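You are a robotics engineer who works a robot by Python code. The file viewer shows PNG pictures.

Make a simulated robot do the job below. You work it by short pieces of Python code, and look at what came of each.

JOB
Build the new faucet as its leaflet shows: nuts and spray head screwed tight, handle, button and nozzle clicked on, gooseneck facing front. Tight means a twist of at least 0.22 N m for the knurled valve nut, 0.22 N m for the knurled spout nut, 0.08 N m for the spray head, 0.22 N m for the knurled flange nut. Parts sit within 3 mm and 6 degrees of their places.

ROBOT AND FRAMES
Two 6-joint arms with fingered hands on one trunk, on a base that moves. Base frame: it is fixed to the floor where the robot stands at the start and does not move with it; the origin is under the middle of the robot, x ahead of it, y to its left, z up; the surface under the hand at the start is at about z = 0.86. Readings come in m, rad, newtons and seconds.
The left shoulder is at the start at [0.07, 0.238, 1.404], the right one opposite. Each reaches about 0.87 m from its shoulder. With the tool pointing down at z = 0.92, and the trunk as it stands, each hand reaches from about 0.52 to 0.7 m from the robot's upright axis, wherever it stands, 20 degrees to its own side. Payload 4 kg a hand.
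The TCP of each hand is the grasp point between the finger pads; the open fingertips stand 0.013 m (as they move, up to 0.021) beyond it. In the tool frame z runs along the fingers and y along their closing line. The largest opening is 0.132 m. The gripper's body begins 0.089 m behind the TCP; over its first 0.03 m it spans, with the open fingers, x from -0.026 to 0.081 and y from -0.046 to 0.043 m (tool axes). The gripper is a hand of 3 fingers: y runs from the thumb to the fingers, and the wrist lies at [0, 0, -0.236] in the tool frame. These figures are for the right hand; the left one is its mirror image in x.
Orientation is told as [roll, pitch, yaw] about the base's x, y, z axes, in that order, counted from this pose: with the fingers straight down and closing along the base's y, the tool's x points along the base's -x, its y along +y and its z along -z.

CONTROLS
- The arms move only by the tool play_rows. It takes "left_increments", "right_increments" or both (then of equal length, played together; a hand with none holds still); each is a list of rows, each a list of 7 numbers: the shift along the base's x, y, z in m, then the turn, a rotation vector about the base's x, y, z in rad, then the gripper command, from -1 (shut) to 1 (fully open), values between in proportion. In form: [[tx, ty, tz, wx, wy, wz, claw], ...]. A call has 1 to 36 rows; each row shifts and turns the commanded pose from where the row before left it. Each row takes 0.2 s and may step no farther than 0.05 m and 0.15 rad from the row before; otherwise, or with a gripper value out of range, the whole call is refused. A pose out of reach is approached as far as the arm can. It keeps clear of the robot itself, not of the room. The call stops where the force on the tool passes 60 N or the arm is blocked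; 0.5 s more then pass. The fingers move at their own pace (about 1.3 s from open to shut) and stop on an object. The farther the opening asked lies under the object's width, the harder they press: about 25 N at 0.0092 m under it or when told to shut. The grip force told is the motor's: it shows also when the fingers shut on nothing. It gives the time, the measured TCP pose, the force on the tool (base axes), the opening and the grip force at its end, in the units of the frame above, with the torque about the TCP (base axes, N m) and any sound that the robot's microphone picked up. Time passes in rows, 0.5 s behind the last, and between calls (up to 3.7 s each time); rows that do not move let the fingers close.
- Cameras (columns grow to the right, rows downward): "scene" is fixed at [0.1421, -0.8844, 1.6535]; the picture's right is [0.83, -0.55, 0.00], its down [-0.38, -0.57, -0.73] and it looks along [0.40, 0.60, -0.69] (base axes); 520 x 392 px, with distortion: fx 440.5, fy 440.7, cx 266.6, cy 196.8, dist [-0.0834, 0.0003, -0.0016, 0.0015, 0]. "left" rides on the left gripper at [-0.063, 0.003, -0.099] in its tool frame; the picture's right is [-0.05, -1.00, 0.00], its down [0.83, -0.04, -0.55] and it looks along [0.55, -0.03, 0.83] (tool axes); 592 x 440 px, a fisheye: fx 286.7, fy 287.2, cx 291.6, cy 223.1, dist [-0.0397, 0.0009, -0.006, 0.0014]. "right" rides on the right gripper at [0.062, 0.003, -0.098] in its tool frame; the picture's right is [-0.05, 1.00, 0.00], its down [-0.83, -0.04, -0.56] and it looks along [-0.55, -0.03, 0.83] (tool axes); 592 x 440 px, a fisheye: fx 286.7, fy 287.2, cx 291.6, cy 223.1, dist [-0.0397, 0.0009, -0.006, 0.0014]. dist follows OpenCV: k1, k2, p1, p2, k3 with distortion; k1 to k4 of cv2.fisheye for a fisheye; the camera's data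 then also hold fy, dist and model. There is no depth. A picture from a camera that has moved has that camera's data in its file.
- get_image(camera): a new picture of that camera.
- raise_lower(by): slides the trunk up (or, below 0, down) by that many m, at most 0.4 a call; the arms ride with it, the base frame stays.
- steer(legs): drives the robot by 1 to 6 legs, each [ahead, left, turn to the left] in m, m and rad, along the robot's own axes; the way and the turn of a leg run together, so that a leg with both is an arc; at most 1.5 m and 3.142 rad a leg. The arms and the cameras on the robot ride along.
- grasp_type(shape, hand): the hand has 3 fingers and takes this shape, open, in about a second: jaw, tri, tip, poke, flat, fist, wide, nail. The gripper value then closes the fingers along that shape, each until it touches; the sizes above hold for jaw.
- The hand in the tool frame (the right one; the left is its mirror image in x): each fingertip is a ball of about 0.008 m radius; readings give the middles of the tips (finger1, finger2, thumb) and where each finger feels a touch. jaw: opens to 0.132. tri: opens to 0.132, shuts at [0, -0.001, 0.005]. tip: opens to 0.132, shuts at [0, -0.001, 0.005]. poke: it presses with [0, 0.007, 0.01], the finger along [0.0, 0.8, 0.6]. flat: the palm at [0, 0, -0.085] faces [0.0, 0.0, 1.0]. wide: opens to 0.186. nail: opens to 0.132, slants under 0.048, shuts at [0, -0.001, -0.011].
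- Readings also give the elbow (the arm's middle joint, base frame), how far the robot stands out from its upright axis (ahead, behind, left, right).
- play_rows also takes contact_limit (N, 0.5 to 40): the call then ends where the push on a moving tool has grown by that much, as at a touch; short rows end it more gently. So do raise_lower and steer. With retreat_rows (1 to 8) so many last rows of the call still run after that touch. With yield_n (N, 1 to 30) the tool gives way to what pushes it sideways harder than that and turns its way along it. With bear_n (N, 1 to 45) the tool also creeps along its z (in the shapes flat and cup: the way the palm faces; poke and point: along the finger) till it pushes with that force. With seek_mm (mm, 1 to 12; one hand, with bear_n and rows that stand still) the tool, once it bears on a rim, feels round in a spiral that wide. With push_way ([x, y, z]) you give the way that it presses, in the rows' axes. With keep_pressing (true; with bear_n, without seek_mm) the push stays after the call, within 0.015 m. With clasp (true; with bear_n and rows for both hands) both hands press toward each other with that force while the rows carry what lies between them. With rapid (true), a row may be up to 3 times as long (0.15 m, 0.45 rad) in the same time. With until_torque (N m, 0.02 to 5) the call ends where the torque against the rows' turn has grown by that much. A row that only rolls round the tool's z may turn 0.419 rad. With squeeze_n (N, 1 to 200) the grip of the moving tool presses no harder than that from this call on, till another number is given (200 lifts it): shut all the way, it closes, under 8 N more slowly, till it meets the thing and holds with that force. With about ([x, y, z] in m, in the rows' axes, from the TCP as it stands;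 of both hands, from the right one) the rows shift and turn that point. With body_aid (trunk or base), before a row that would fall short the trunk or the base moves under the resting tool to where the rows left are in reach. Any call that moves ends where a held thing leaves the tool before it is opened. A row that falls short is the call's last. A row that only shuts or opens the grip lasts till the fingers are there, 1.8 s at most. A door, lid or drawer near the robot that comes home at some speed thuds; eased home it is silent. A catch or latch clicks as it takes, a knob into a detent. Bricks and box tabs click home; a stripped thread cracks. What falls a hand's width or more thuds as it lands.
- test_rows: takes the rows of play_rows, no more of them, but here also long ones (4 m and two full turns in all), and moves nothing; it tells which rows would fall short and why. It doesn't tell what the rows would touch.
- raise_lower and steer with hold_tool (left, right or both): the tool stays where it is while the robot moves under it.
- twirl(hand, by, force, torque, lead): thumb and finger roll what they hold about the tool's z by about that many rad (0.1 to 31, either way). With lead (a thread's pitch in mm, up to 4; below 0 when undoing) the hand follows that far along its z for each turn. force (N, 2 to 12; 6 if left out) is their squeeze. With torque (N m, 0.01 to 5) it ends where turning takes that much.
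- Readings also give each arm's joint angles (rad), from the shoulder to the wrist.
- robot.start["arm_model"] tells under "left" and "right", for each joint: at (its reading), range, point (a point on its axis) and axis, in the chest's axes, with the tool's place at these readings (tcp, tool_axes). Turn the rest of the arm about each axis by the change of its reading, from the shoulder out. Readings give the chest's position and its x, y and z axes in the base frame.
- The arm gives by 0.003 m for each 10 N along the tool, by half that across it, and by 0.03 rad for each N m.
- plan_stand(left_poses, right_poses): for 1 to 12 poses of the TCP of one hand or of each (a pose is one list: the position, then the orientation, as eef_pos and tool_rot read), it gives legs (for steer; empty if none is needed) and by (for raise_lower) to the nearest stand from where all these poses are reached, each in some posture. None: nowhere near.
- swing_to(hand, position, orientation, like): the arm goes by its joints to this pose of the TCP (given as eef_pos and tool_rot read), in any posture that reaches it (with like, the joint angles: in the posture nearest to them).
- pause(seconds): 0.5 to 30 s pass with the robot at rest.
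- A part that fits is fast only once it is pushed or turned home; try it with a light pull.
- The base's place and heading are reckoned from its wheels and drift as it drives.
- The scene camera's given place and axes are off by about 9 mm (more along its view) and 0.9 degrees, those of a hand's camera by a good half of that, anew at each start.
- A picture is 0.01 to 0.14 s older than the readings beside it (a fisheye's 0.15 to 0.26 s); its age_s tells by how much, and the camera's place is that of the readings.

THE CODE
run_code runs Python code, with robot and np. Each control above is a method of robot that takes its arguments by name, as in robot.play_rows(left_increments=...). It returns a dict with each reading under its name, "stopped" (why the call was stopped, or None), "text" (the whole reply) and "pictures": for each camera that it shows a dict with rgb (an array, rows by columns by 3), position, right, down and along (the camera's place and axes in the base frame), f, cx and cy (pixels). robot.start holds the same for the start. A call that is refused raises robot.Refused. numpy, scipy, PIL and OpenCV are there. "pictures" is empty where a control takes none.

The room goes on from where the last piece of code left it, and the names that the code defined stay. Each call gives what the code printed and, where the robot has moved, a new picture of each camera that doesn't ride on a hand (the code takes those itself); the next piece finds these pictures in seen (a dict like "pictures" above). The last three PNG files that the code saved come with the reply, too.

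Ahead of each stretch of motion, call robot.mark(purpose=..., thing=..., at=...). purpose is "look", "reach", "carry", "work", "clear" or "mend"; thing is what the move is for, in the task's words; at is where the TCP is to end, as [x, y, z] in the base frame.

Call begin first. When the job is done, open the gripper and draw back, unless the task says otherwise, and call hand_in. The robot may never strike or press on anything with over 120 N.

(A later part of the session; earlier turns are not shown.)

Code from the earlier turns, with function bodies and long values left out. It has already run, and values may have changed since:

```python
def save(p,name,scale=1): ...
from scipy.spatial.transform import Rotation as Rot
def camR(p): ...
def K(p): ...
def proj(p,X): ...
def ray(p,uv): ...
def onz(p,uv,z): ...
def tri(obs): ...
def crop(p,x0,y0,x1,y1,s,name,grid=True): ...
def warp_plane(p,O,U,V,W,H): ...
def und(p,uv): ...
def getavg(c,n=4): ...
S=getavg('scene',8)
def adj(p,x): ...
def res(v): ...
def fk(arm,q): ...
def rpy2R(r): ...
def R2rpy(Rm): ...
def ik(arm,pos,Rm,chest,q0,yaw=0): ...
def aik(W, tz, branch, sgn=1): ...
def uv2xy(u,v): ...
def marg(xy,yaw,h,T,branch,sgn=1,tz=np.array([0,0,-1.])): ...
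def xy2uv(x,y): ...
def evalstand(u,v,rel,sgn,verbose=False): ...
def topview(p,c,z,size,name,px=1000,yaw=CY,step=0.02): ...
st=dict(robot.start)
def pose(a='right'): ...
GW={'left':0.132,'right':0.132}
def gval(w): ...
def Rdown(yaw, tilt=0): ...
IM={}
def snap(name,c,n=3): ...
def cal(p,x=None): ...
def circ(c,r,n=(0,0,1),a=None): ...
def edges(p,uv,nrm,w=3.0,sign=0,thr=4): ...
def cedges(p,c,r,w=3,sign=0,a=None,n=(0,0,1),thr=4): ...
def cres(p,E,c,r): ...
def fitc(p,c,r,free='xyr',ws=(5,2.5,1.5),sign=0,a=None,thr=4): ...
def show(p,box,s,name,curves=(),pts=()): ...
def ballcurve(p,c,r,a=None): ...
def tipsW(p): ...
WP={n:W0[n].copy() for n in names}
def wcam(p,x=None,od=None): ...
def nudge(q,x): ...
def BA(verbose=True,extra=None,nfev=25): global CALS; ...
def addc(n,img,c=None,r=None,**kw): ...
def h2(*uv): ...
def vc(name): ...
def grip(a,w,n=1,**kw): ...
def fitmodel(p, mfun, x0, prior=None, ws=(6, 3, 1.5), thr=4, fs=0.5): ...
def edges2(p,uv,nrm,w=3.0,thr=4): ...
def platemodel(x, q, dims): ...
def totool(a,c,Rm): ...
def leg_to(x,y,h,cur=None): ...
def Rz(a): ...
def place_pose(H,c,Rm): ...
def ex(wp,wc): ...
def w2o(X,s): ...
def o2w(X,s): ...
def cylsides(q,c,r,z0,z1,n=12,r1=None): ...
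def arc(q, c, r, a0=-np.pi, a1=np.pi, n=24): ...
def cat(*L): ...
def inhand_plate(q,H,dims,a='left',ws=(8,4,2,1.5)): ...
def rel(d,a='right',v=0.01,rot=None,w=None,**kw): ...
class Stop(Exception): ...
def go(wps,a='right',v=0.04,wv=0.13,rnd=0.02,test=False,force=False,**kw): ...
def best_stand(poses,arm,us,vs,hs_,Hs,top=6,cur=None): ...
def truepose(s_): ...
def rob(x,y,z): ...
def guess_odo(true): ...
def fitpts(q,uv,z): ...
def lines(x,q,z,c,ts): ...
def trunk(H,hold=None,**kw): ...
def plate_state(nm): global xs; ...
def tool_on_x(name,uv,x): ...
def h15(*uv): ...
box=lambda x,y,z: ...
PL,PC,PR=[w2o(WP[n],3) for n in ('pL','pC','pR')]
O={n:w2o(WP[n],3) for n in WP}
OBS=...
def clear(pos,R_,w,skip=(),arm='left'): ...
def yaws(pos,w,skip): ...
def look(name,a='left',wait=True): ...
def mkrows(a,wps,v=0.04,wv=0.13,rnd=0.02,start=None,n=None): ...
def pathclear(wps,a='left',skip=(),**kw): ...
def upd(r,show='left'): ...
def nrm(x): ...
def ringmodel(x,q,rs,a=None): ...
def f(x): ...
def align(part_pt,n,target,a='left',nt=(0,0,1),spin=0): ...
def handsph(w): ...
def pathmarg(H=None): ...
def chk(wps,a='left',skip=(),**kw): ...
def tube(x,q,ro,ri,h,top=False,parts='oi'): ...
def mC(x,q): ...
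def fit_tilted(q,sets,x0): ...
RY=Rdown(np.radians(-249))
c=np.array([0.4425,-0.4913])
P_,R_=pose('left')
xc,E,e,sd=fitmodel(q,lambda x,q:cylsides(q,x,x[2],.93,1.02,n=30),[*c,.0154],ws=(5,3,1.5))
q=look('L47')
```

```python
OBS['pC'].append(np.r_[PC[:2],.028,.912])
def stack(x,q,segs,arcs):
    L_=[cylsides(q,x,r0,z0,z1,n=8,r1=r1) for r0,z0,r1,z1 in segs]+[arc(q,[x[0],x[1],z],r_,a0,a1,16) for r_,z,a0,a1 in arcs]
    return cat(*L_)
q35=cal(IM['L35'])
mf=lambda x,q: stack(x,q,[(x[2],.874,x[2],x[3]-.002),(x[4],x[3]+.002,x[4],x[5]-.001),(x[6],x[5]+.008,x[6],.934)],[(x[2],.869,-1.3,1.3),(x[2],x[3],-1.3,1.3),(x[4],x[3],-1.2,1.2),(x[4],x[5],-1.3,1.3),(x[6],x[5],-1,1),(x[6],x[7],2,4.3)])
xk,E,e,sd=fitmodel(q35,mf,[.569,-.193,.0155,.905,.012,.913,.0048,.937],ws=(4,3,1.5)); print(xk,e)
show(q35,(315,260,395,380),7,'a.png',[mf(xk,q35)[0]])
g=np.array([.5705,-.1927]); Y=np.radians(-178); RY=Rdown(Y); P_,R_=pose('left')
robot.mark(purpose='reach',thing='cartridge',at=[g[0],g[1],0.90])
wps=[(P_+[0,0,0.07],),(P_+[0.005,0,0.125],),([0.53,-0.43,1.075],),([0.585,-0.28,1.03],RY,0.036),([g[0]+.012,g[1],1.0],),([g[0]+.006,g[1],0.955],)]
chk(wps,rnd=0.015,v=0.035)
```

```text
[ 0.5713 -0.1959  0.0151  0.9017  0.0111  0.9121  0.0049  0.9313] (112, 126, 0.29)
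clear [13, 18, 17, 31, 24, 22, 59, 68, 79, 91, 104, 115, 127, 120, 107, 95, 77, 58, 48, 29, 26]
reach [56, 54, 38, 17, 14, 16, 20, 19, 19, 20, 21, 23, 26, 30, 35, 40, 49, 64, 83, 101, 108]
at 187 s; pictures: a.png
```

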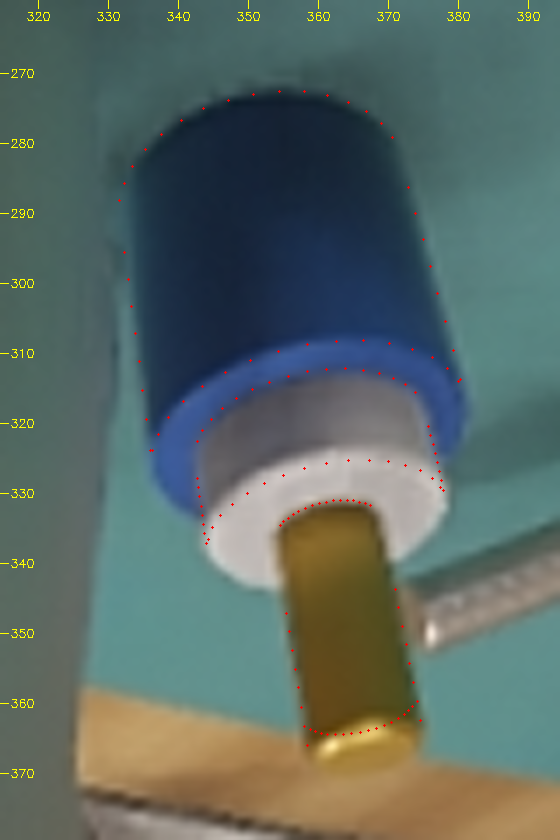

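```python
r=go([(P_+[0,0,0.07],),(P_+[0.005,0,0.128],),([0.53,-0.43,1.08],),([0.585,-0.28,1.04],RY)],'left',v=0.035,rnd=0.015)
r=upd(robot.grasp_type(shape='tip',hand='left')); GW['left']=0.132; SHAPE='tip'
wps=[([g[0]+.014,g[1]-.01,1.02],RY,0.042),([g[0]+.010,g[1],0.955],)]
r=go(wps,'left',v=0.02,rnd=0.015)
q=look('L48'); P_,R_=pose('left')
ck,E,e=fitc(q,[g[0],g[1],.913],.011,free='xy',ws=(6,3,2)); print(ck,e)
show(q,(200,60,400,280),4,'a.png',[circ(ck[:3],.011),circ([*ck[:2],.903],.015),circ([*ck[:2],.937],.0048)])
print(clear(np.r_[g,.901],RY,.042,['cart']))
```

```text
l t191.1  pos [ 0.5856 -0.2795  1.0409] rpy [-0.003 -0.003 -3.114] F [1.6, 0.6, 0.3] M [-0.03, -0.01, 0.02] w 0.07 g 0.0 chest 1.481
l t192.0  pos [ 0.5857 -0.2792  1.0413] rpy [-0.003 -0.003 -3.116] F [0.7, -0.1, -0.4] M [0.02, 0.01, 0.03] w 0.1313 g 0.1 chest 1.481
l t194.7  pos [ 0.5802 -0.1934  0.9546] rpy [ 0.01   0.001 -3.106] F [-0.5, 0.6, -0.6] M [-0.02, -0.01, 0.03] w 0.0427 g 0.0 chest 1.481
[ 0.5687 -0.1936  0.913   0.011 ] (52, 0.29)
(0.009, 'body')
at 195 s; pictures: scene, a.png
```

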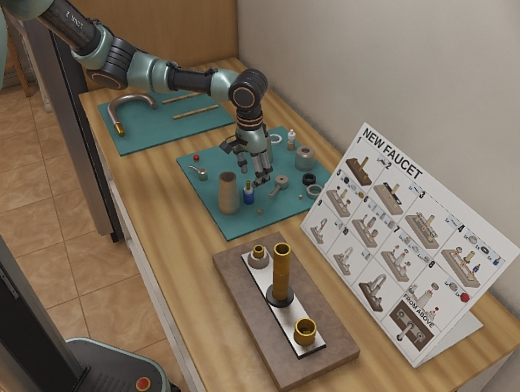

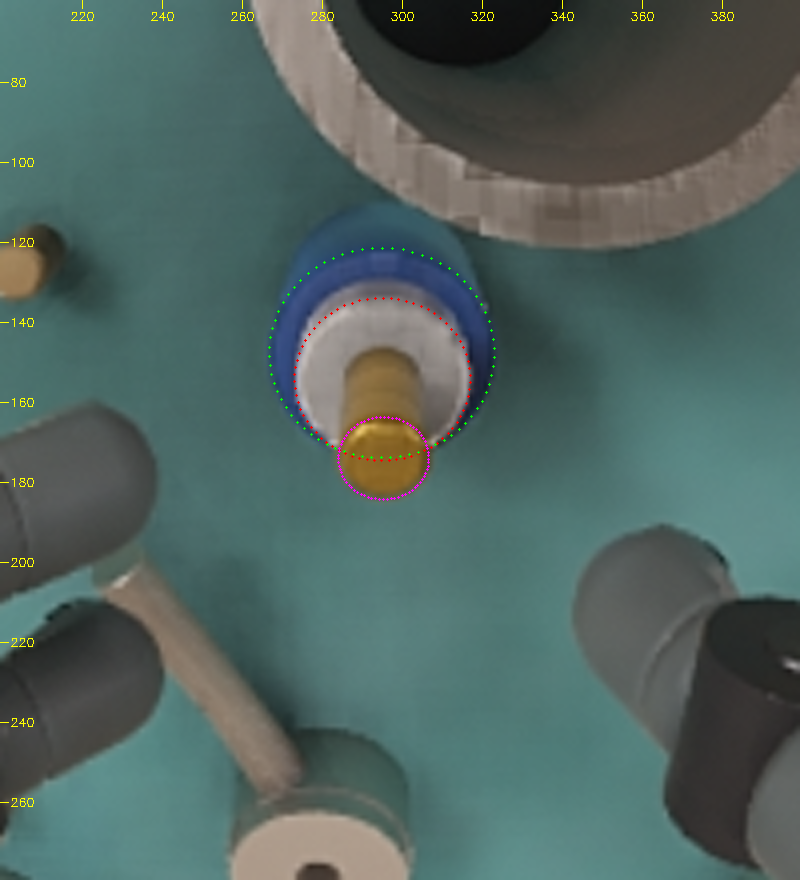

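```python
r=go([([ck[0],ck[1],0.93],),],'left',v=0.015)
r=rel([0,0,-0.028],'left',v=0.005,contact_limit=3)
r=grip('left',0.0,squeeze_n=10); print(st['left_fingertips'])
robot.mark(purpose='carry',thing='cartridge',at=[PR[0],PR[1],0.955])
r=rel([0.004,0,0.05],'left',v=0.015)
q=look('L49'); P_,R_=pose('left')
def axmodel(x,q,segs,arcs):
    # x[:3] point on axis (z offsets count from it), x[3:5] tilt
    n=nrm(x); A_=Rot.from_rotvec(np.cross([0,0,1],n)/max(np.linalg.norm(np.cross([0,0,1],n)),1e-9)*np.arccos(np.clip(n[2],-1,1))).as_matrix()
    ql={'position':A_.T@(q['position']-x[:3])}; X,Tg=stack([0,0],ql,segs,arcs); return X@A_.T+x[:3],Tg@A_.T
CART=([(.015,-.032,.015,-.012),(.011,.002,.011,.009),(.0048,.018,.0048,.031)],[(.015,-.034,-1.3,1.3),(.015,0,-1,1),(.011,0,-1.2,1.2),(.011,.010,-1.3,1.3),(.011,.010,1.5,2.3),(.011,.010,-2.3,-1.5),(.0048,.010,-1,1),(.0048,.034,2,4.3)])
xk,E,e,sd=fitmodel(q,lambda x,q:axmodel(x,q,*CART),np.r_[P_+R_@[0,0,0],0,0],ws=(8,5,3,1.5)); print(xk,e,sd,R_.T@(xk[:3]-P_))
show(q,(220,130,370,300),5,'a.png',[axmodel(xk,q,*CART)[0]])
```

```text
l t196.2  pos [ 0.5683 -0.1947  0.9283] rpy [ 0.01   0.001 -3.106] F [0.3, -0.4, -0.2] M [-0.05, 0.02, -0.02] w 0.0428 g 0.1 chest 1.481
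l t197.9  pos [ 0.5699 -0.194   0.9014] rpy [ 0.01   0.001 -3.107] F [0.8, 0.5, -0.1] M [0.01, -0.02, 0.01] w 0.0428 g 0.0 chest 1.481
l t199.2  pos [ 0.5697 -0.1942  0.9017] rpy [ 0.01   0.001 -3.106] F [-0.1, 0.3, 1.3] M [-0.05, 0.0, 0.01] w 0.0232 g 4.5 chest 1.481
   left_mean force : [0.03, -0.22, 0.06]
   left_touch : [[-0.007, 0.0132, 0.006], None, [0.0008, -0.0139, 0.0049]]
[[-0.0117, 0.0176, 0.0067], [0.0121, 0.0209, 0.0047], [-0.0004, -0.0217, 0.0041]]
l t200.7  pos [ 0.5732 -0.1941  0.9506] rpy [ 0.01   0.003 -3.106] F [-0.2, 0.3, -0.4] M [0.0, -0.01, 0.03] w 0.0233 g 9.7 chest 1.481
   left_touch : [[-0.0083, 0.0132, 0.0051], [0.0095, 0.0137, 0.0051], [0.001, -0.0135, 0.0041]]
[ 0.5746 -0.1947  0.9514  0.      0.    ] (98, 132, 0.4) [0.0001 0.     0.0002 0.     0.    ] [ 0.0014  0.0005 -0.0011]
at 201 s; pictures: scene, a.png
```

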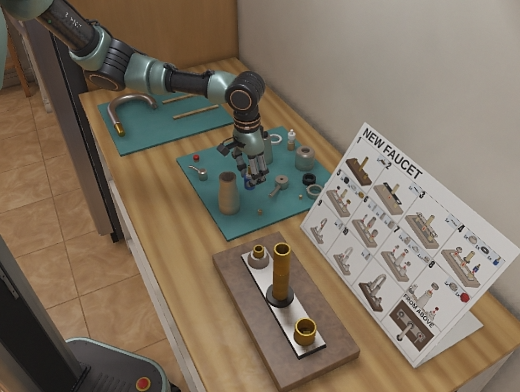

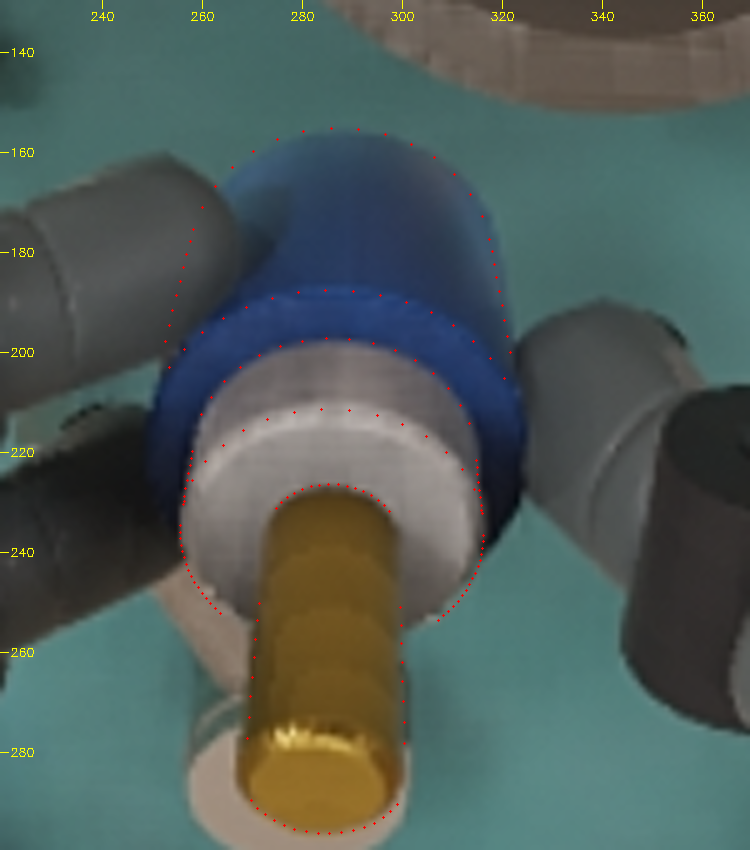

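```python
OBS.pop('cart')
def rot_z_to(n):
    v=np.cross([0,0,1],n); V=np.array([[0,-v[2],v[1]],[v[2],0,-v[0]],[-v[1],v[0],0]]); return np.eye(3)+V+V@V/(1+n[2])
def axmodel(x,q,segs,arcs):
    A_=rot_z_to(nrm(x)); ql={'position':A_.T@(q['position']-x[:3])}; X,Tg=stack([0,0],ql,segs,arcs); return X@A_.T+x[:3],Tg@A_.T
wps=[([0.59,-0.21,1.02],),([0.615,-0.36,1.075],),([0.56,-0.47,1.11],),([0.48,-0.545,1.118],),([PR[0],PR[1],1.115],)]
chk(wps,rnd=0.025,v=0.035)
r=go(wps,'left',v=0.035,rnd=0.025)
trunk(st['chest position'][2]-0.13)
q=look('L50'); P_,R_=pose('left')
xk,E,e,sd=fitmodel(q,lambda x,q:axmodel(x,q,*CART),np.r_[P_+R_@[.0014,.0005,-.001],0,0],ws=(5,3,1.5)); print(xk,e,sd,R_.T@(xk[:3]-P_))
mR=lambda x,q: cat(arc(q,x,x[3],-1.7,1.7,30),cylsides(q,x,x[4],.908,.933),arc(q,[x[0],x[1],.903],.0204,-1.2,1.2))
xr,E,e,sd=fitmodel(q,mR,np.r_[PR,.0163,.0195],ws=(5,3,1.5),prior=lambda x:[(x[2]-PR[2])*1e4]); print(xr,e,sd)
show(q,(220,80,370,300),4.5,'a.png',[axmodel(xk,q,*CART)[0],mR(xr,q)[0]])
```

```text
clear [22, 38, 63, 88, 116, 145, 171, 156, 135, 114, 97, 80, 70, 67, 70, 82, 90]
reach [102, 84, 65, 50, 39, 33, 32, 30, 28, 28, 30, 32, 35, 40, 38, 28, 23]
l t205.8  pos [ 0.4243 -0.5925  1.1157] rpy [ 0.008  0.001 -3.107] F [0.0, 0.0, -0.5] M [-0.01, -0.02, -0.03] w 0.0219 g 10.2 chest 1.480
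   left_touch : [[-0.0079, 0.0119, 0.0052], [0.009, 0.0145, 0.0047], [0.0018, -0.0128, 0.0037]]
l t208.0  pos [ 0.4255 -0.5916  0.9876] rpy [ 0.01   0.003 -3.106] F [0.1, 0.1, -0.5] M [-0.03, -0.02, 0.02] w 0.0227 g 10.3 chest 1.351
   left_touch : [[-0.0079, 0.0118, 0.0049], [0.0093, 0.0141, 0.0047], [0.001, -0.0134, 0.0039]]
[ 0.4274 -0.5922  0.9868 -0.016  -0.0027] (131, 155, 0.33) [0.0001 0.     0.0002 0.0036 0.0022] [ 0.0035  0.001  -0.0003]
[ 0.4251 -0.5905  0.9379  0.0153  0.0201] (58, 66, 0.3) [0.0001 0.0001 0.0001 0.0001 0.0001]
at 208 s; pictures: scene, a.png
```

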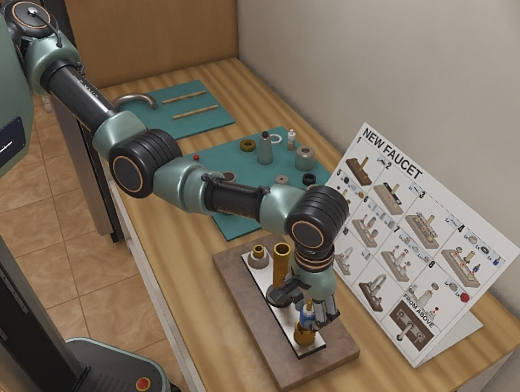

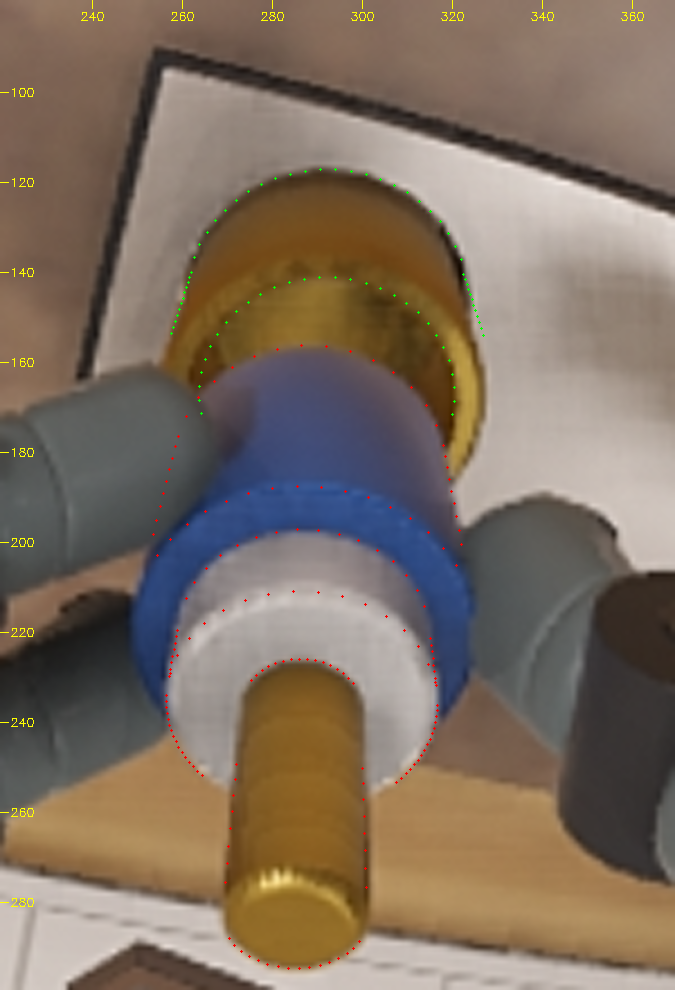

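```python
r=rel([-0.0013,0.0016,-0.011],'left',v=0.008)
r=rel([0,0,-0.027],'left',v=0.004,contact_limit=2.5)
q=look('L51',wait=False); crop(q,210,100,380,300,4,'a.png')
```

```text
l t209.5  pos [ 0.4229 -0.5901  0.9763] rpy [ 0.008  0.003 -3.106] F [0.3, -0.2, -1.2] M [0.02, 0.02, 0.01] w 0.0227 g 10.3 chest 1.351
   left_touch : [[-0.0084, 0.0122, 0.0051], [0.0087, 0.0136, 0.0046], [0.0008, -0.0134, 0.004]]
l t211.7 STOP stopped in row 8 (left hand): the force on the tool changed by as much as was asked; the commanded pose now li pos [ 0.4236 -0.5891  0.9522] rpy [ 0.008  0.001 -3.106] F [0.9, -0.4, 0.0] M [-0.02, -0.03, -0.02] w 0.0231 g 9.9 chest 1.351
   left_touch : [[-0.0079, 0.0123, 0.0048], [0.0094, 0.0139, 0.0039], [0.0009, -0.0126, 0.0036]]
at 212 s; pictures: scene, a.png
```

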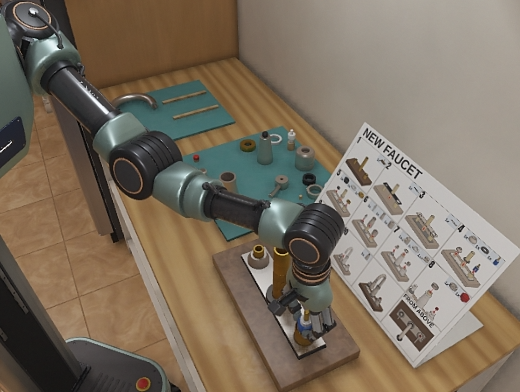

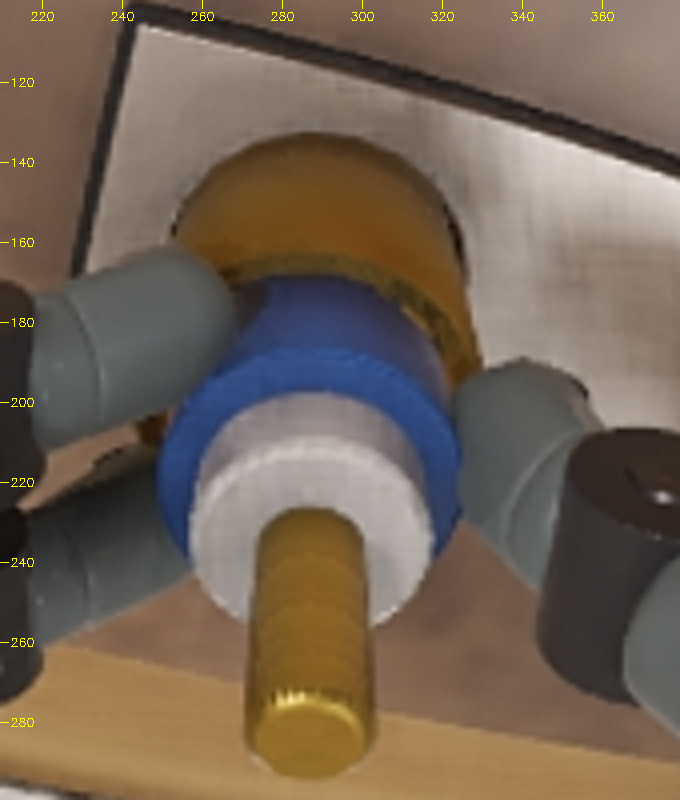

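```python
P_,R_=pose('left')
robot.mark(purpose='clear',thing='cartridge',at=list(P_+[0,0,0.12]))
r=grip('left',0.045)
trunk(1.47)
q=look('L52')
xk,E,e,sd=fitmodel(q,lambda x,q:axmodel(np.r_[x,0,0],q,[(.0048,.018,.0048,.031)],[(.011,.010,-3.1,3.1),(.0048,.034,2,4.3)]),np.r_[PR[:2],.938],ws=(6,3,1.5)); print(xk,e,sd)
show(q,(240,50,350,160),7,'a.png',[axmodel(np.r_[xk,0,0],q,*CART)[0],circ(PR,.0195)])
q10=vc('L10')
for n,r0,r1,h in [('wB',.021,.016,.007),('snut',.023,.017,.017),('fnut',.017,.012,.015)]:
    x,E,e,sd=fitmodel(q10,lambda x,q:ringmodel(np.r_[x[:2],WP[n][2],0,0],q,x[2:4]),np.r_[WP[n][:2],r0,r1],ws=(4,2,1.5)); print(n,x,e)
for im in ['L4','L18']:
    x,E,e,sd=fitmodel(vc(im),lambda x,q:ringmodel(np.r_[x[:2],.8765,0,0],q,x[2:4]),np.r_[WP['wA'][:2],.022,.016],ws=(2,1.5)); print('wA',x,e)
LT,_=tri([(cal(S),(364.5,122)),(vc('R0'),(339,366.5))]); LB,_=tri([(cal(S),(300,226.5)),(vc('L9'),h2(565,153))]); print(LT,LB,_)
LR=onz(cal(S),(415,367.5),LB[2]); LEAF=[w2o(x,3) for x in (LB,LR,LT)]; print(LEAF)
def leafdist(X):
    A_,U,V=LEAF[0],LEAF[1]-LEAF[0],LEAF[2]-LEAF[0]; d=X-A_
    s_=np.clip(np.linalg.lstsq(np.c_[U,V],d.T,rcond=None)[0],0,1); return np.linalg.norm(d-s_.T@np.array([U,V]),axis=1)
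_cl=clear
def clear(pos,R_,w,skip=(),arm='left'):
    b=_cl(pos,R_,w,skip,arm); H=handsph(w).copy()
    if arm=='right': H[:,0]*=-1
    d=float((leafdist(H[:,:3]@R_.T+pos)-H[:,3]).min()); return min(b,(round(d,3),'leaflet'))
```

```text
l t213.0  pos [ 0.4227 -0.5914  0.9515] rpy [ 0.008  0.003 -3.106] F [-0.2, -0.2, 0.4] M [0.02, 0.02, 0.0] w 0.0448 g 0.1 chest 1.351
   left_mean force : [0.45, 0.01, 0.08]
l t215.0  pos [ 0.4223 -0.5918  1.0707] rpy [ 0.008  0.003 -3.106] F [0.9, -0.5, -0.6] M [-0.01, 0.02, 0.04] w 0.0446 g 0.0 chest 1.470
[ 0.4261 -0.5924  0.9368] (35, 43, 0.38) [0.0009 0.0001 0.0027]
wB [ 0.7874 -0.2565  0.0231  0.0165] (96, 96, 0.13)
snut [ 0.732  -0.247   0.022   0.0162] (96, 96, 0.18)
fnut [ 0.7514 -0.1978  0.0181  0.0123] (80, 81, 0.19)
wA [0.7831 0.0134 0.0233 0.0143] (72, 74, 0.27)
wA [0.787  0.011  0.0189 0.0177] (67, 79, 0.43)
[ 0.783  -0.3314  1.1238] [ 0.6302 -0.3167  0.8641] [array([-0.6, -0.1]), array([-0.5, -1.3])]
[array([ 0.6239, -0.339 ,  0.8641]), array([ 0.5675, -0.7564,  0.8641]), array([ 0.7761, -0.3589,  1.1238])]
at 216 s; pictures: scene, a.png
```

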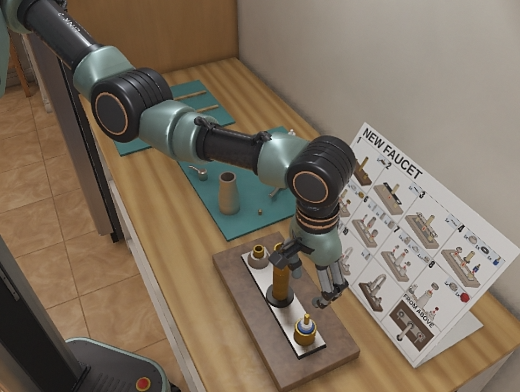

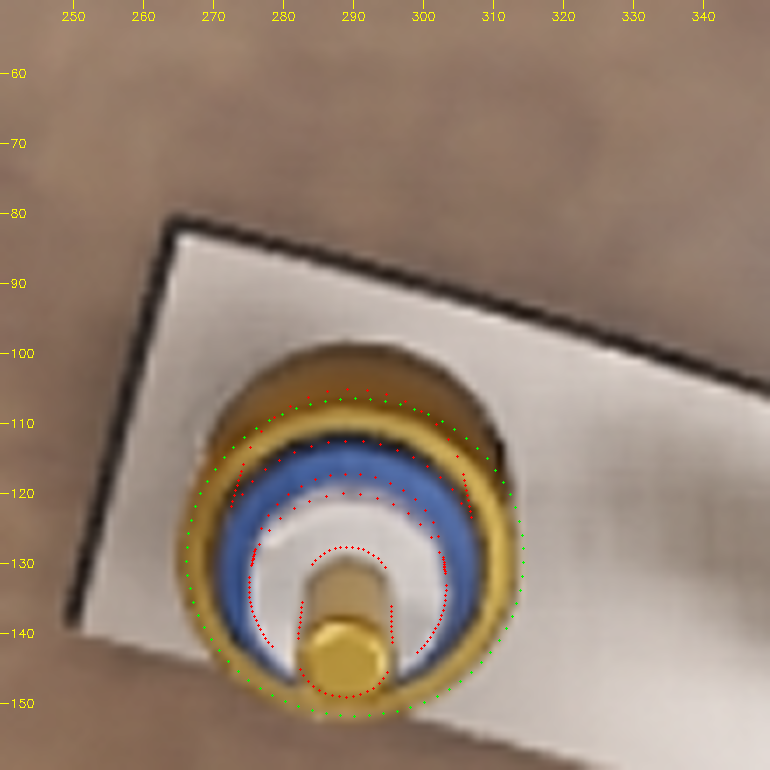

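```python
OBS['pR'].append(np.r_[PR[:2],.005,.972])
g=O['vnut']; Y=np.radians(-90); RY=Rdown(Y)
print({y:clear(np.r_[g[:2],.884],Rdown(np.radians(y)),.06,['vnut']) for y in range(-150,-29,15)})
robot.mark(purpose='reach',thing='valve nut',at=[g[0],g[1],0.885])
wps=[([0.47,-0.56,1.095],),([0.55,-0.47,1.095],Rdown(np.radians(-160))),([0.63,-0.27,1.06],Rdown(np.radians(-125))),([0.685,-0.08,1.03],RY,0.06),([g[0],g[1],1.01],),([g[0],g[1],0.915],)]
chk(wps,rnd=0.025,v=0.04)
r=go(wps,'left',v=0.04,rnd=0.025)
q=look('L53'); save(q,'a.png',2)
```

```text
{-150: (0.001, 'spray'), -135: (0.01, 'spray'), -120: (0.012, 'spray'), -105: (0.003, 'spray'), -90: (0.001, 'spray'), -75: (0.002, 'spray'), -60: (0.009, 'spray'), -45: (0.022, 'spray'), -30: (0.015, 'spray')}
clear [39, 39, 44, 62, 87, 105, 109, 96, 84, 80, 82, 95, 97, 76, 57, 50, 45, 54, 49, 38, 22]
reach [22, 32, 44, 36, 28, 21, 16, 15, 18, 25, 36, 51, 71, 78, 56, 38, 25, 22, 47, 54, 45]
l t220.8  pos [ 0.702  -0.0013  0.9173] rpy [-0.003 -0.001 -1.572] F [-0.3, -0.3, 0.1] M [0.02, -0.01, -0.03] w 0.0594 g 0.1 chest 1.469
at 221 s; pictures: scene, a.png
```

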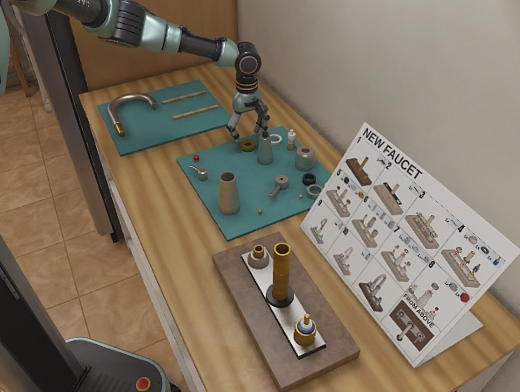

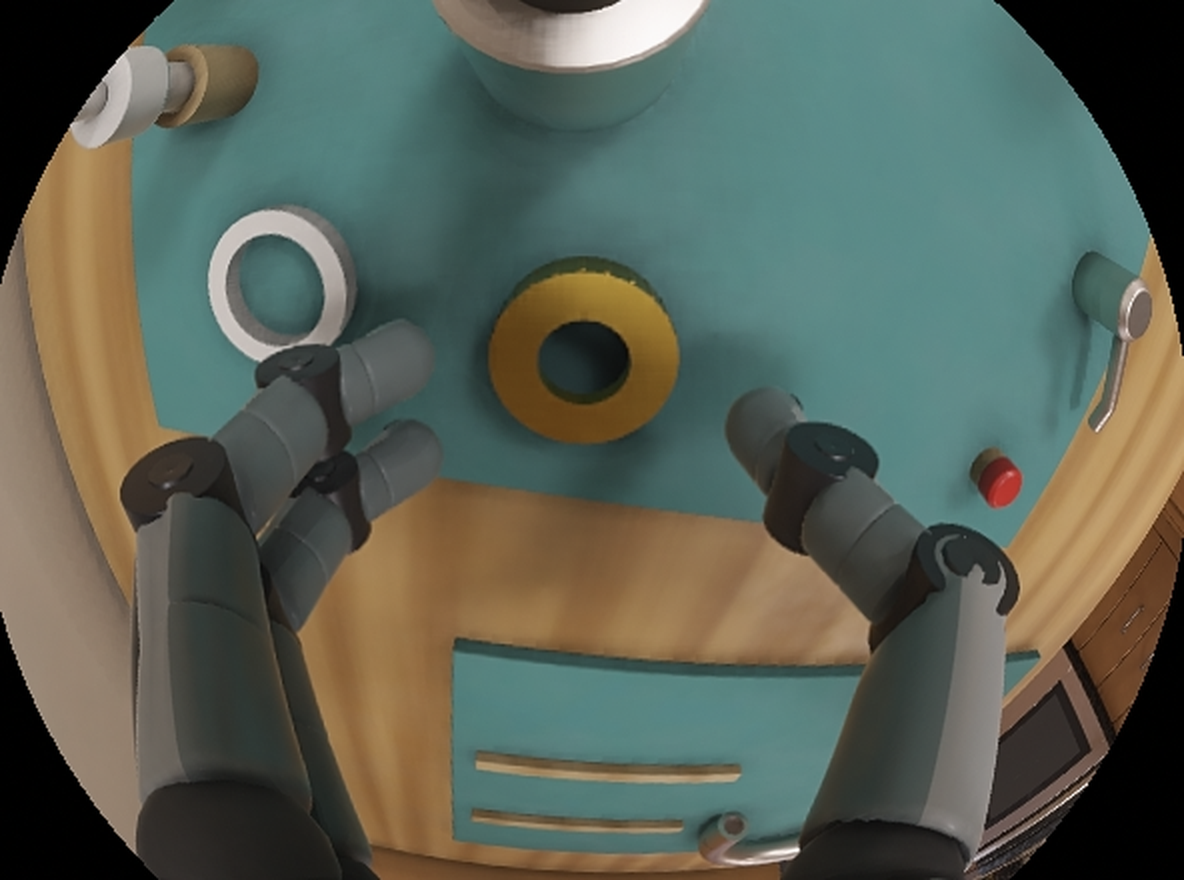

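```python
vn,E,e,sd=fitmodel(q,lambda x,q:ringmodel(np.r_[x[:2],.8835,0,0],q,x[2:4]),np.r_[g[:2],.024,.0115],ws=(6,3,1.5)); print('vnut',vn,e)
wa,E,e,sd=fitmodel(q,lambda x,q:cat(ringmodel(np.r_[x[:2],.877,0,0],q,x[2:4]),tube(np.r_[x[:2],.877,0,0],q,x[2],x[3],x[4])),np.r_[O['wA'][:2],.023,.0165,.008],ws=(6,3,1.5)); print('wA',wa,e)
wb,E,e,sd=fitmodel([vc('L10'),vc('L9')],lambda x,q:cat(ringmodel(np.r_[x[:2],.877,0,0],q,x[2:4]),tube(np.r_[x[:2],.877,0,0],q,x[2],x[3],x[4])),np.r_[WP['wB'][:2],.023,.0165,.008],ws=(3,1.5)); print('wB',wb,e)
O['wA']=np.r_[wa[:2],.877]
RY=Rdown(np.radians(-47))
r=go([([vn[0],vn[1],0.912],Rdown(np.radians(-60))),([vn[0],vn[1],0.897],RY)],'left',v=0.015,wv=0.12)
q=look('L54')
vn,E,e,sd=fitmodel(q,lambda x,q:ringmodel(np.r_[x[:3],0,0],q,vn[2:4]),np.r_[vn[:2],.8835],ws=(6,3,1.5)); print('vnut',vn,e,pose('left')[0])
crop(q,60,60,400,300,3,'a.png')
```

```text
vnut [0.6988 0.0015 0.0237 0.0115] (96, 96, 0.15)
wA [ 0.7843 -0.0159  0.023   0.0165  0.0078] (170, 173, 0.17)
wB [ 0.7866 -0.2566  0.023   0.0164  0.0077] (322, 330, 0.19)
l t223.4  pos [0.6983 0.0034 0.8961] rpy [ 0.002  0.004 -0.82 ] F [0.1, 0.5, 0.5] M [-0.01, -0.03, -0.03] w 0.0594 g 0.1 chest 1.469
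vnut [0.6989 0.0022 0.8836] (96, 96, 0.18) [0.6984 0.0031 0.8961]
at 224 s; pictures: scene, a.png
```

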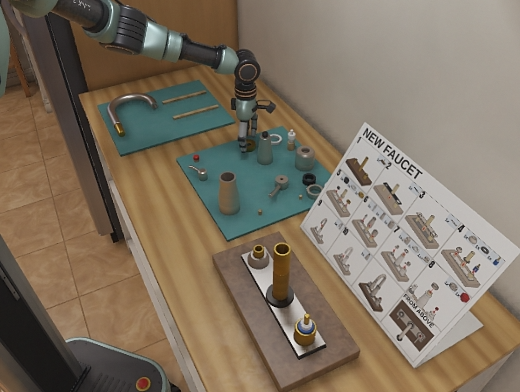

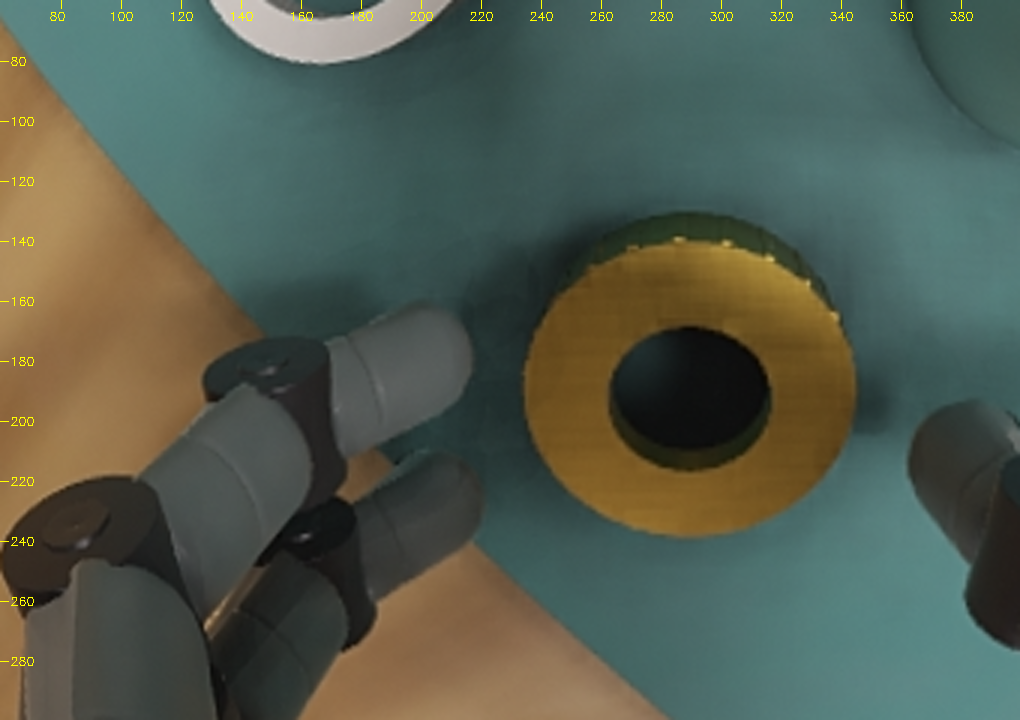

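```python
r=go([([vn[0],vn[1],0.8848],)],'left',v=0.005,contact_limit=2.5)
r=grip('left',0.0,n=2,squeeze_n=10); print(st['left_fingertips'])
robot.mark(purpose='carry',thing='valve nut',at=[PR[0],PR[1],0.94])
r=rel([0,0,0.025],'left',v=0.012)
q=look('L55'); P_,R_=pose('left')
VN=lambda x,q: cat(ringmodel(x,q,[.0237,.0115]),tube(x,q,.0237,0,.0145,parts='o'))
xn,E,e,sd=fitmodel(q,VN,np.r_[P_+R_@[0,0,.001],0,0],ws=(6,3,1.5)); print(xn,e,R_.T@(xn[:3]-P_))
show(q,(200,120,390,290),3.5,'a.png',[VN(xn,q)[0]])
```

```text
l t225.0  pos [0.6982 0.002  0.8848] rpy [ 0.     0.006 -0.824] F [0.4, 1.0, 0.2] M [0.0, -0.01, -0.01] w 0.0594 g 0.1 chest 1.469
l t226.5  pos [0.6983 0.0019 0.8847] rpy [ 0.     0.006 -0.824] F [0.2, -0.1, 1.1] M [0.02, -0.03, -0.03] w 0.0394 g 9.8 chest 1.469
   left_mean force : [0.1, 0.04, 0.1]
   left_touch : [[-0.0095, 0.0216, 0.0054], [0.0082, 0.0218, 0.0052], [0.0009, -0.0205, 0.0039]]
[[-0.0124, 0.0292, 0.0045], [0.0121, 0.0264, 0.0046], [0.0007, -0.0283, 0.0035]]
l t227.7  pos [0.6973 0.0034 0.9095] rpy [ 0.002  0.005 -0.823] F [0.6, -0.9, -0.7] M [-0.01, 0.0, 0.01] w 0.0393 g 10.3 chest 1.469
   left_touch : [[-0.0087, 0.0239, 0.0051], [0.0079, 0.0222, 0.0056], [0.0014, -0.0217, 0.0044]]
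[ 0.6986  0.0021  0.9086 -0.0004 -0.0016] (125, 126, 0.28) [-0.002   0.0002  0.0006]
at 228 s; pictures: scene, a.png
```

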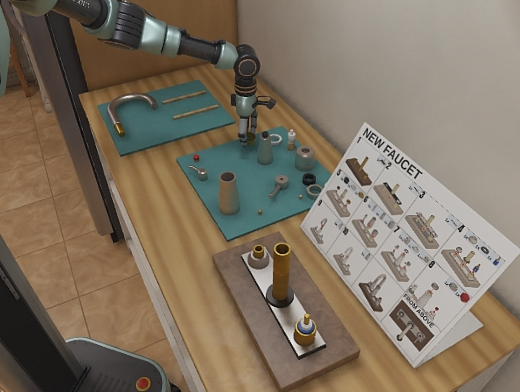

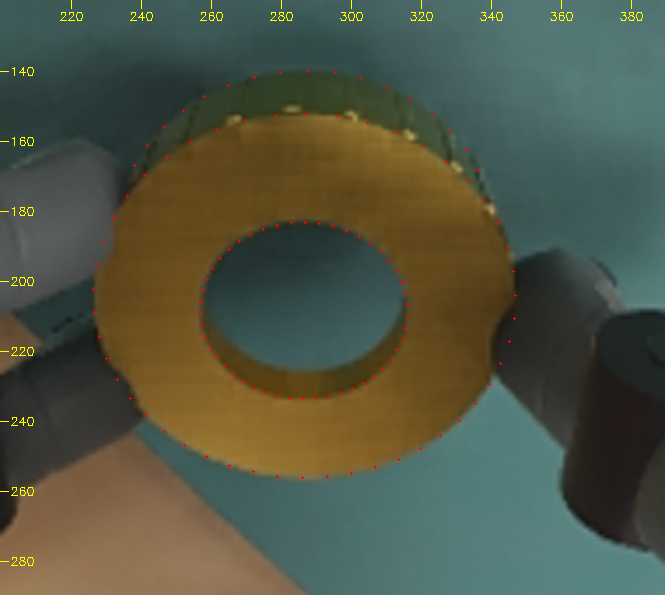

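```python
OBS.pop('vnut')
RY=Rdown(np.radians(-85))
wps=[(P_+[0,0,0.11],),([0.67,-0.10,1.045],Rdown(np.radians(-85))),([0.62,-0.30,1.07],Rdown(np.radians(-110))),([0.55,-0.47,1.10],Rdown(np.radians(-110))),([0.48,-0.55,1.11],RY),([PR[0],PR[1],1.11],)]
chk(wps,rnd=0.025,v=0.04)
r=go(wps,'left',v=0.04,rnd=0.025)
trunk(st['chest position'][2]-0.115)
q=look('L56'); P_,R_=pose('left')
xn,E,e,sd=fitmodel(q,VN,np.r_[P_+R_@[-.002,0,.001],0,0],ws=(5,3,1.5)); print(xn,e,R_.T@(xn[:3]-P_))
mR=lambda x,q: cat(arc(q,x,.0195,-1.3,1.3,24),cylsides(q,x,.0197,.908,.933),arc(q,[x[0],x[1],.903],.0204,-1.2,1.2))
xr,E,e,sd=fitmodel(q,mR,PR,ws=(5,3,1.5),prior=lambda x:[(x[2]-PR[2])*1e4]); print(xr,e,sd)
show(q,(210,60,380,270),4,'a.png',[VN(xn,q)[0],mR(xr,q)[0],circ(xr+[0,0,.034],.0048)])
```

```text
clear [37, 48, 62, 61, 54, 55, 60, 66, 75, 97, 117, 117, 101, 100, 108, 120, 119, 95, 75, 63, 61, 64, 74, 83]
reach [57, 44, 15, 8, 12, 17, 24, 33, 51, 78, 56, 38, 26, 18, 12, 11, 15, 21, 26, 31, 38, 36, 27, 23]
l t234.3  pos [ 0.4263 -0.5928  1.1116] rpy [-0.005 -0.003 -1.477] F [0.0, 0.1, -1.1] M [0.04, 0.0, -0.01] w 0.0396 g 10.1 chest 1.470
   left_touch : [[-0.0088, 0.0245, 0.0056], [0.008, 0.0213, 0.0042], [0.0013, -0.021, 0.0039]]
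l t236.2  pos [ 0.4255 -0.5935  0.997 ] rpy [-0.005 -0.005 -1.477] F [-0.1, 0.4, -2.0] M [-0.01, -0.05, 0.01] w 0.0396 g 9.9 chest 1.355
   left_touch : [[-0.0091, 0.0239, 0.0053], [0.0078, 0.0222, 0.0046], [0.0009, -0.0214, 0.0034]]
[ 0.4271 -0.5941  0.9946  0.0039 -0.0296] (121, 128, 0.25) [-0.001   0.0012  0.0021]
[ 0.4252 -0.5915  0.9378] (44, 53, 0.4) [0.0001 0.0001 0.0001]
at 237 s; pictures: scene, a.png
```

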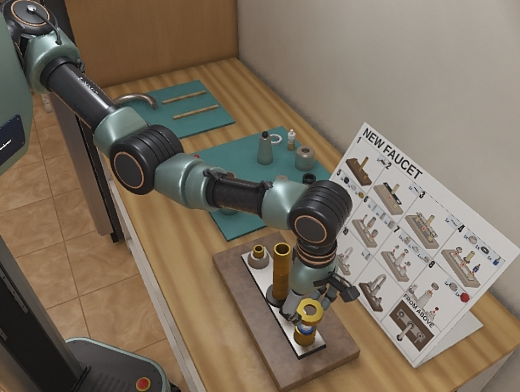

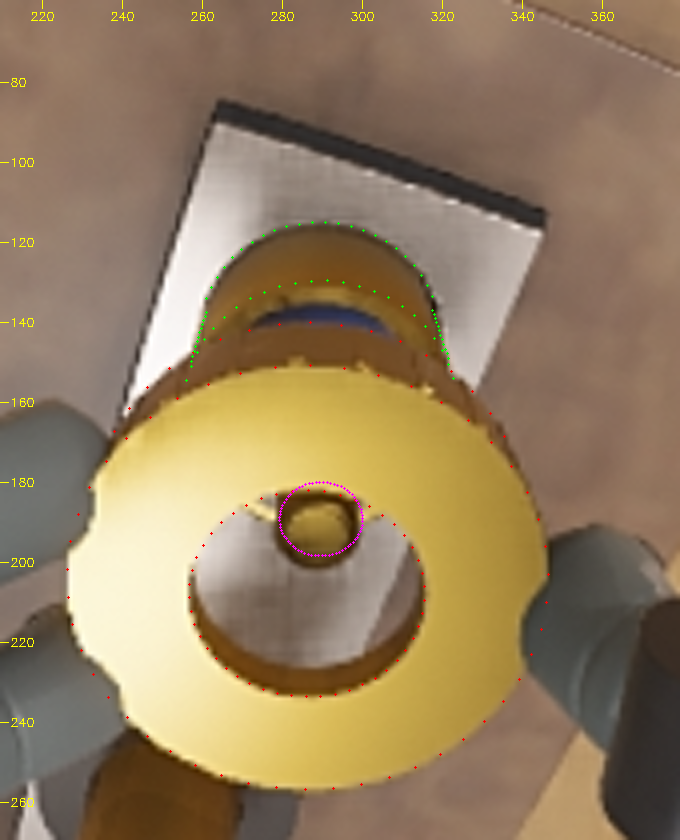

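```python
P_,R_=pose('left')
r=go([(P_+[-0.0014,0.0029,-0.006],),(P_+[-0.0014,0.0029,-0.036],)],'left',v=0.01,rnd=0)
q=look('L57'); P_,R_=pose('left')
xn,E,e,sd=fitmodel(q,VN,np.r_[P_+R_@[-.002,0,.001],0,0],ws=(5,3,1.5),prior=lambda x:x[3:5]*100); print(xn,e,R_.T@(xn[:3]-P_))
mS=lambda x,q: cat(cylsides(q,x,.0197,.906,.915),arc(q,[x[0],x[1],.903],.0204,-1.2,1.2))
xr,E,e,sd=fitmodel(q,mS,PR[:2],ws=(5,3,1.5)); print(xr,e,sd)
mT=lambda x,q: cat(cylsides(q,x,.0048,.955,.969),arc(q,[x[0],x[1],x[2]],.0048,2,4.3))
xt,E,e,sd=fitmodel(q,mT,np.r_[xr,.972],ws=(5,3,1.5)); print(xt,e,sd)
show(q,(210,100,380,270),4.5,'a.png',[VN(xn,q)[0],mS(xr,q)[0],mT(xt,q)[0],circ(np.r_[xr,.948],.011)])
```

```text
l t238.2  pos [ 0.4249 -0.5896  0.9593] rpy [-0.005 -0.003 -1.475] F [0.3, 0.1, -1.5] M [0.02, 0.0, 0.0] w 0.0396 g 10.1 chest 1.355
   left_touch : [[-0.0092, 0.0239, 0.0051], [0.0082, 0.0217, 0.004], [0.0011, -0.0205, 0.0046]]
[ 0.4249 -0.5917  0.9586  0.0013 -0.0338] (117, 120, 0.28) [-0.001  -0.0001  0.0008]
[ 0.4248 -0.5928] (27, 33, 0.42) [0.0002 0.0001]
[ 0.4251 -0.5938  0.9775] (45, 45, 0.25) [0.0001 0.0006 0.0008]
at 239 s; pictures: scene, a.png
```

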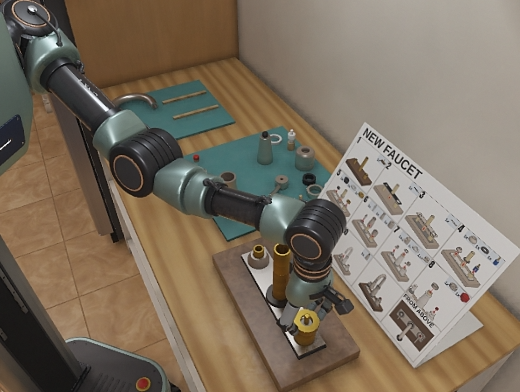

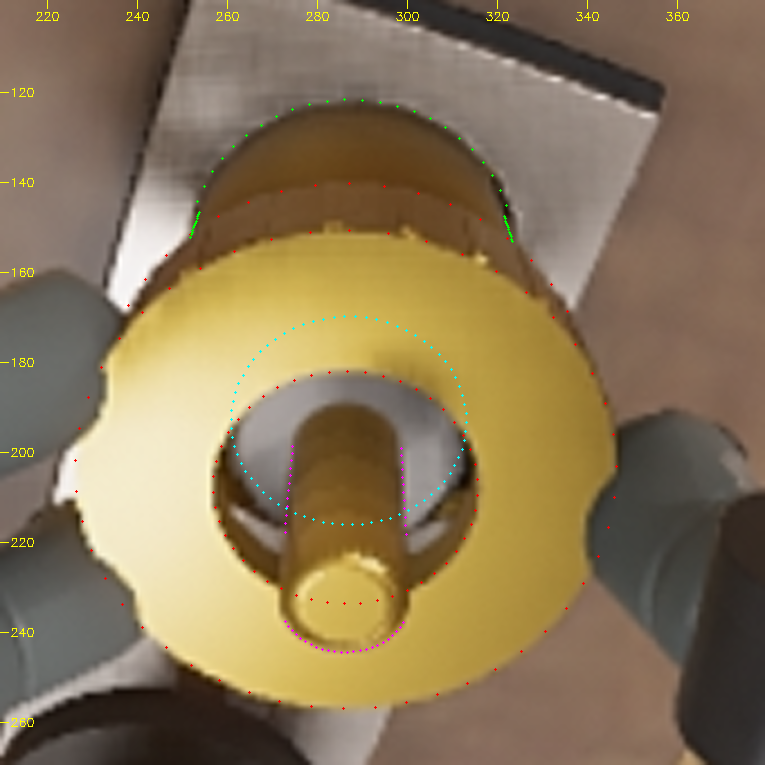

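```python
r=rel([0,-0.001,-0.001],'left',rot=[-0.02,0,0])
r=rel([0,0,-0.018],'left',v=0.003,contact_limit=2.5)
q=look('L58'); P_,R_=pose('left')
xn,E,e,sd=fitmodel(q,VN,np.r_[P_+R_@[-.002,0,.001],0,0],ws=(5,3,1.5)); print(xn,e,R_.T@(xn[:3]-P_))
show(q,(210,100,380,270),4,'a.png',[VN(xn,q)[0]])
```

```text
l t239.2  pos [ 0.4236 -0.5914  0.9596] rpy [-0.003 -0.02  -1.476] F [0.5, 0.4, -1.4] M [-0.01, 0.0, -0.01] w 0.0396 g 10.5 chest 1.355
   left_touch : [[-0.0092, 0.0238, 0.0055], [0.008, 0.0219, 0.0039], [0.0008, -0.0208, 0.0039]]
l t240.8 STOP stopped in row 6 (left hand): the force on the tool changed by as much as was asked; the commanded pose now li pos [ 0.4232 -0.5908  0.952 ] rpy [-0.003 -0.018 -1.476] F [0.3, 2.0, -0.9] M [0.02, -0.01, 0.04] w 0.0398 g 10.1 chest 1.354
   left_touch : [[-0.0085, 0.0228, 0.0055], [0.0079, 0.0228, 0.0041], [0.0, -0.0211, 0.0039]]
[ 0.4254 -0.5921  0.9525  0.0067  0.0029] (96, 102, 0.3) [-0.0015  0.002  -0.0005]
at 241 s; pictures: scene, a.png
```

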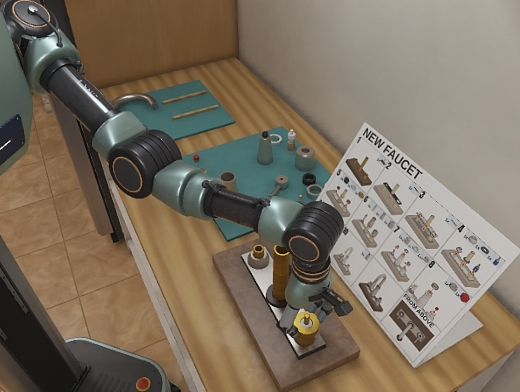

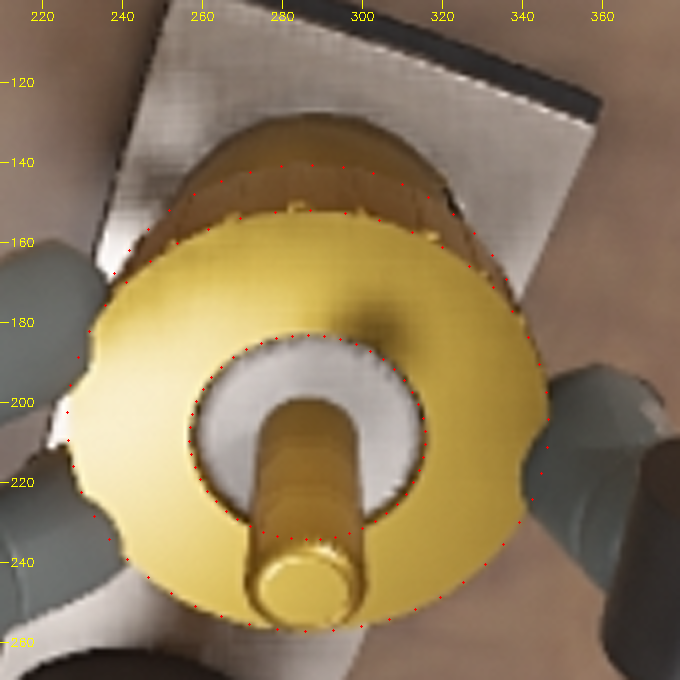

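```python
robot.mark(purpose='work',thing='valve nut',at=[PR[0],PR[1],0.945])
r=rel([0,-0.0006,-0.001],'left',rot=[0.015,0,0])
r=upd(robot.twirl(hand='left',by=3.14,force=6,torque=0.15,lead=1.5)); print(r['text'][:300]); print(st['left_fingertips'])
q=look('L59'); P_,R_=pose('left')
xn,E,e,sd=fitmodel(q,VN,xn,ws=(5,3,1.5)); print(xn,e,R_.T@(xn[:3]-P_))
show(q,(210,100,380,270),4,'a.png',[VN(xn,q)[0]])
```

```text
l t241.8  pos [ 0.4232 -0.5909  0.9517] rpy [-0.003 -0.006 -1.474] F [0.0, 1.8, 1.4] M [0.05, 0.02, -0.01] w 0.0398 g 10.1 chest 1.354
   left_touch : [[-0.0095, 0.0224, 0.0049], [0.0087, 0.0222, 0.0046], [0.0013, -0.0208, 0.0045]]
l t250.2  pos [ 0.4254 -0.5941  0.9518] rpy [0.002 0.003 1.667] F [-0.6, 0.0, -0.3] M [0.0, 0.02, 0.04] w 0.0517 g 0.0 chest 1.355
   left_mean force : [0.95, 0.24, 0.87]
   fingers rolled : 3.142
   strokes : 2
time_s: 250.2
left_eef_pos: [0.4254, -0.5941, 0.9518]
left_tool_rot: [0.002, 0.003, 1.667]
left_wrist_force: [-0.6, 0.0, -0.3]
left_mean force: [0.95, 0.24, 0.87]
left_moment: [0.0, 0.02, 0.04]
left_width: 0.0517
left_grasp_force: 0.0
left_shape: tip
left_fingertips: [[-0.0116, 0.0333, 0.0045], [0.0
[[-0.0116, 0.0333, 0.0045], [0.0117, 0.0337, 0.0056], [-0.0003, -0.0342, 0.0041]]
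[ 0.4268 -0.5924  0.9514 -0.0029 -0.006 ] (100, 108, 0.29) [-0.0016 -0.0015  0.0004]
at 251 s; pictures: scene, a.png
```

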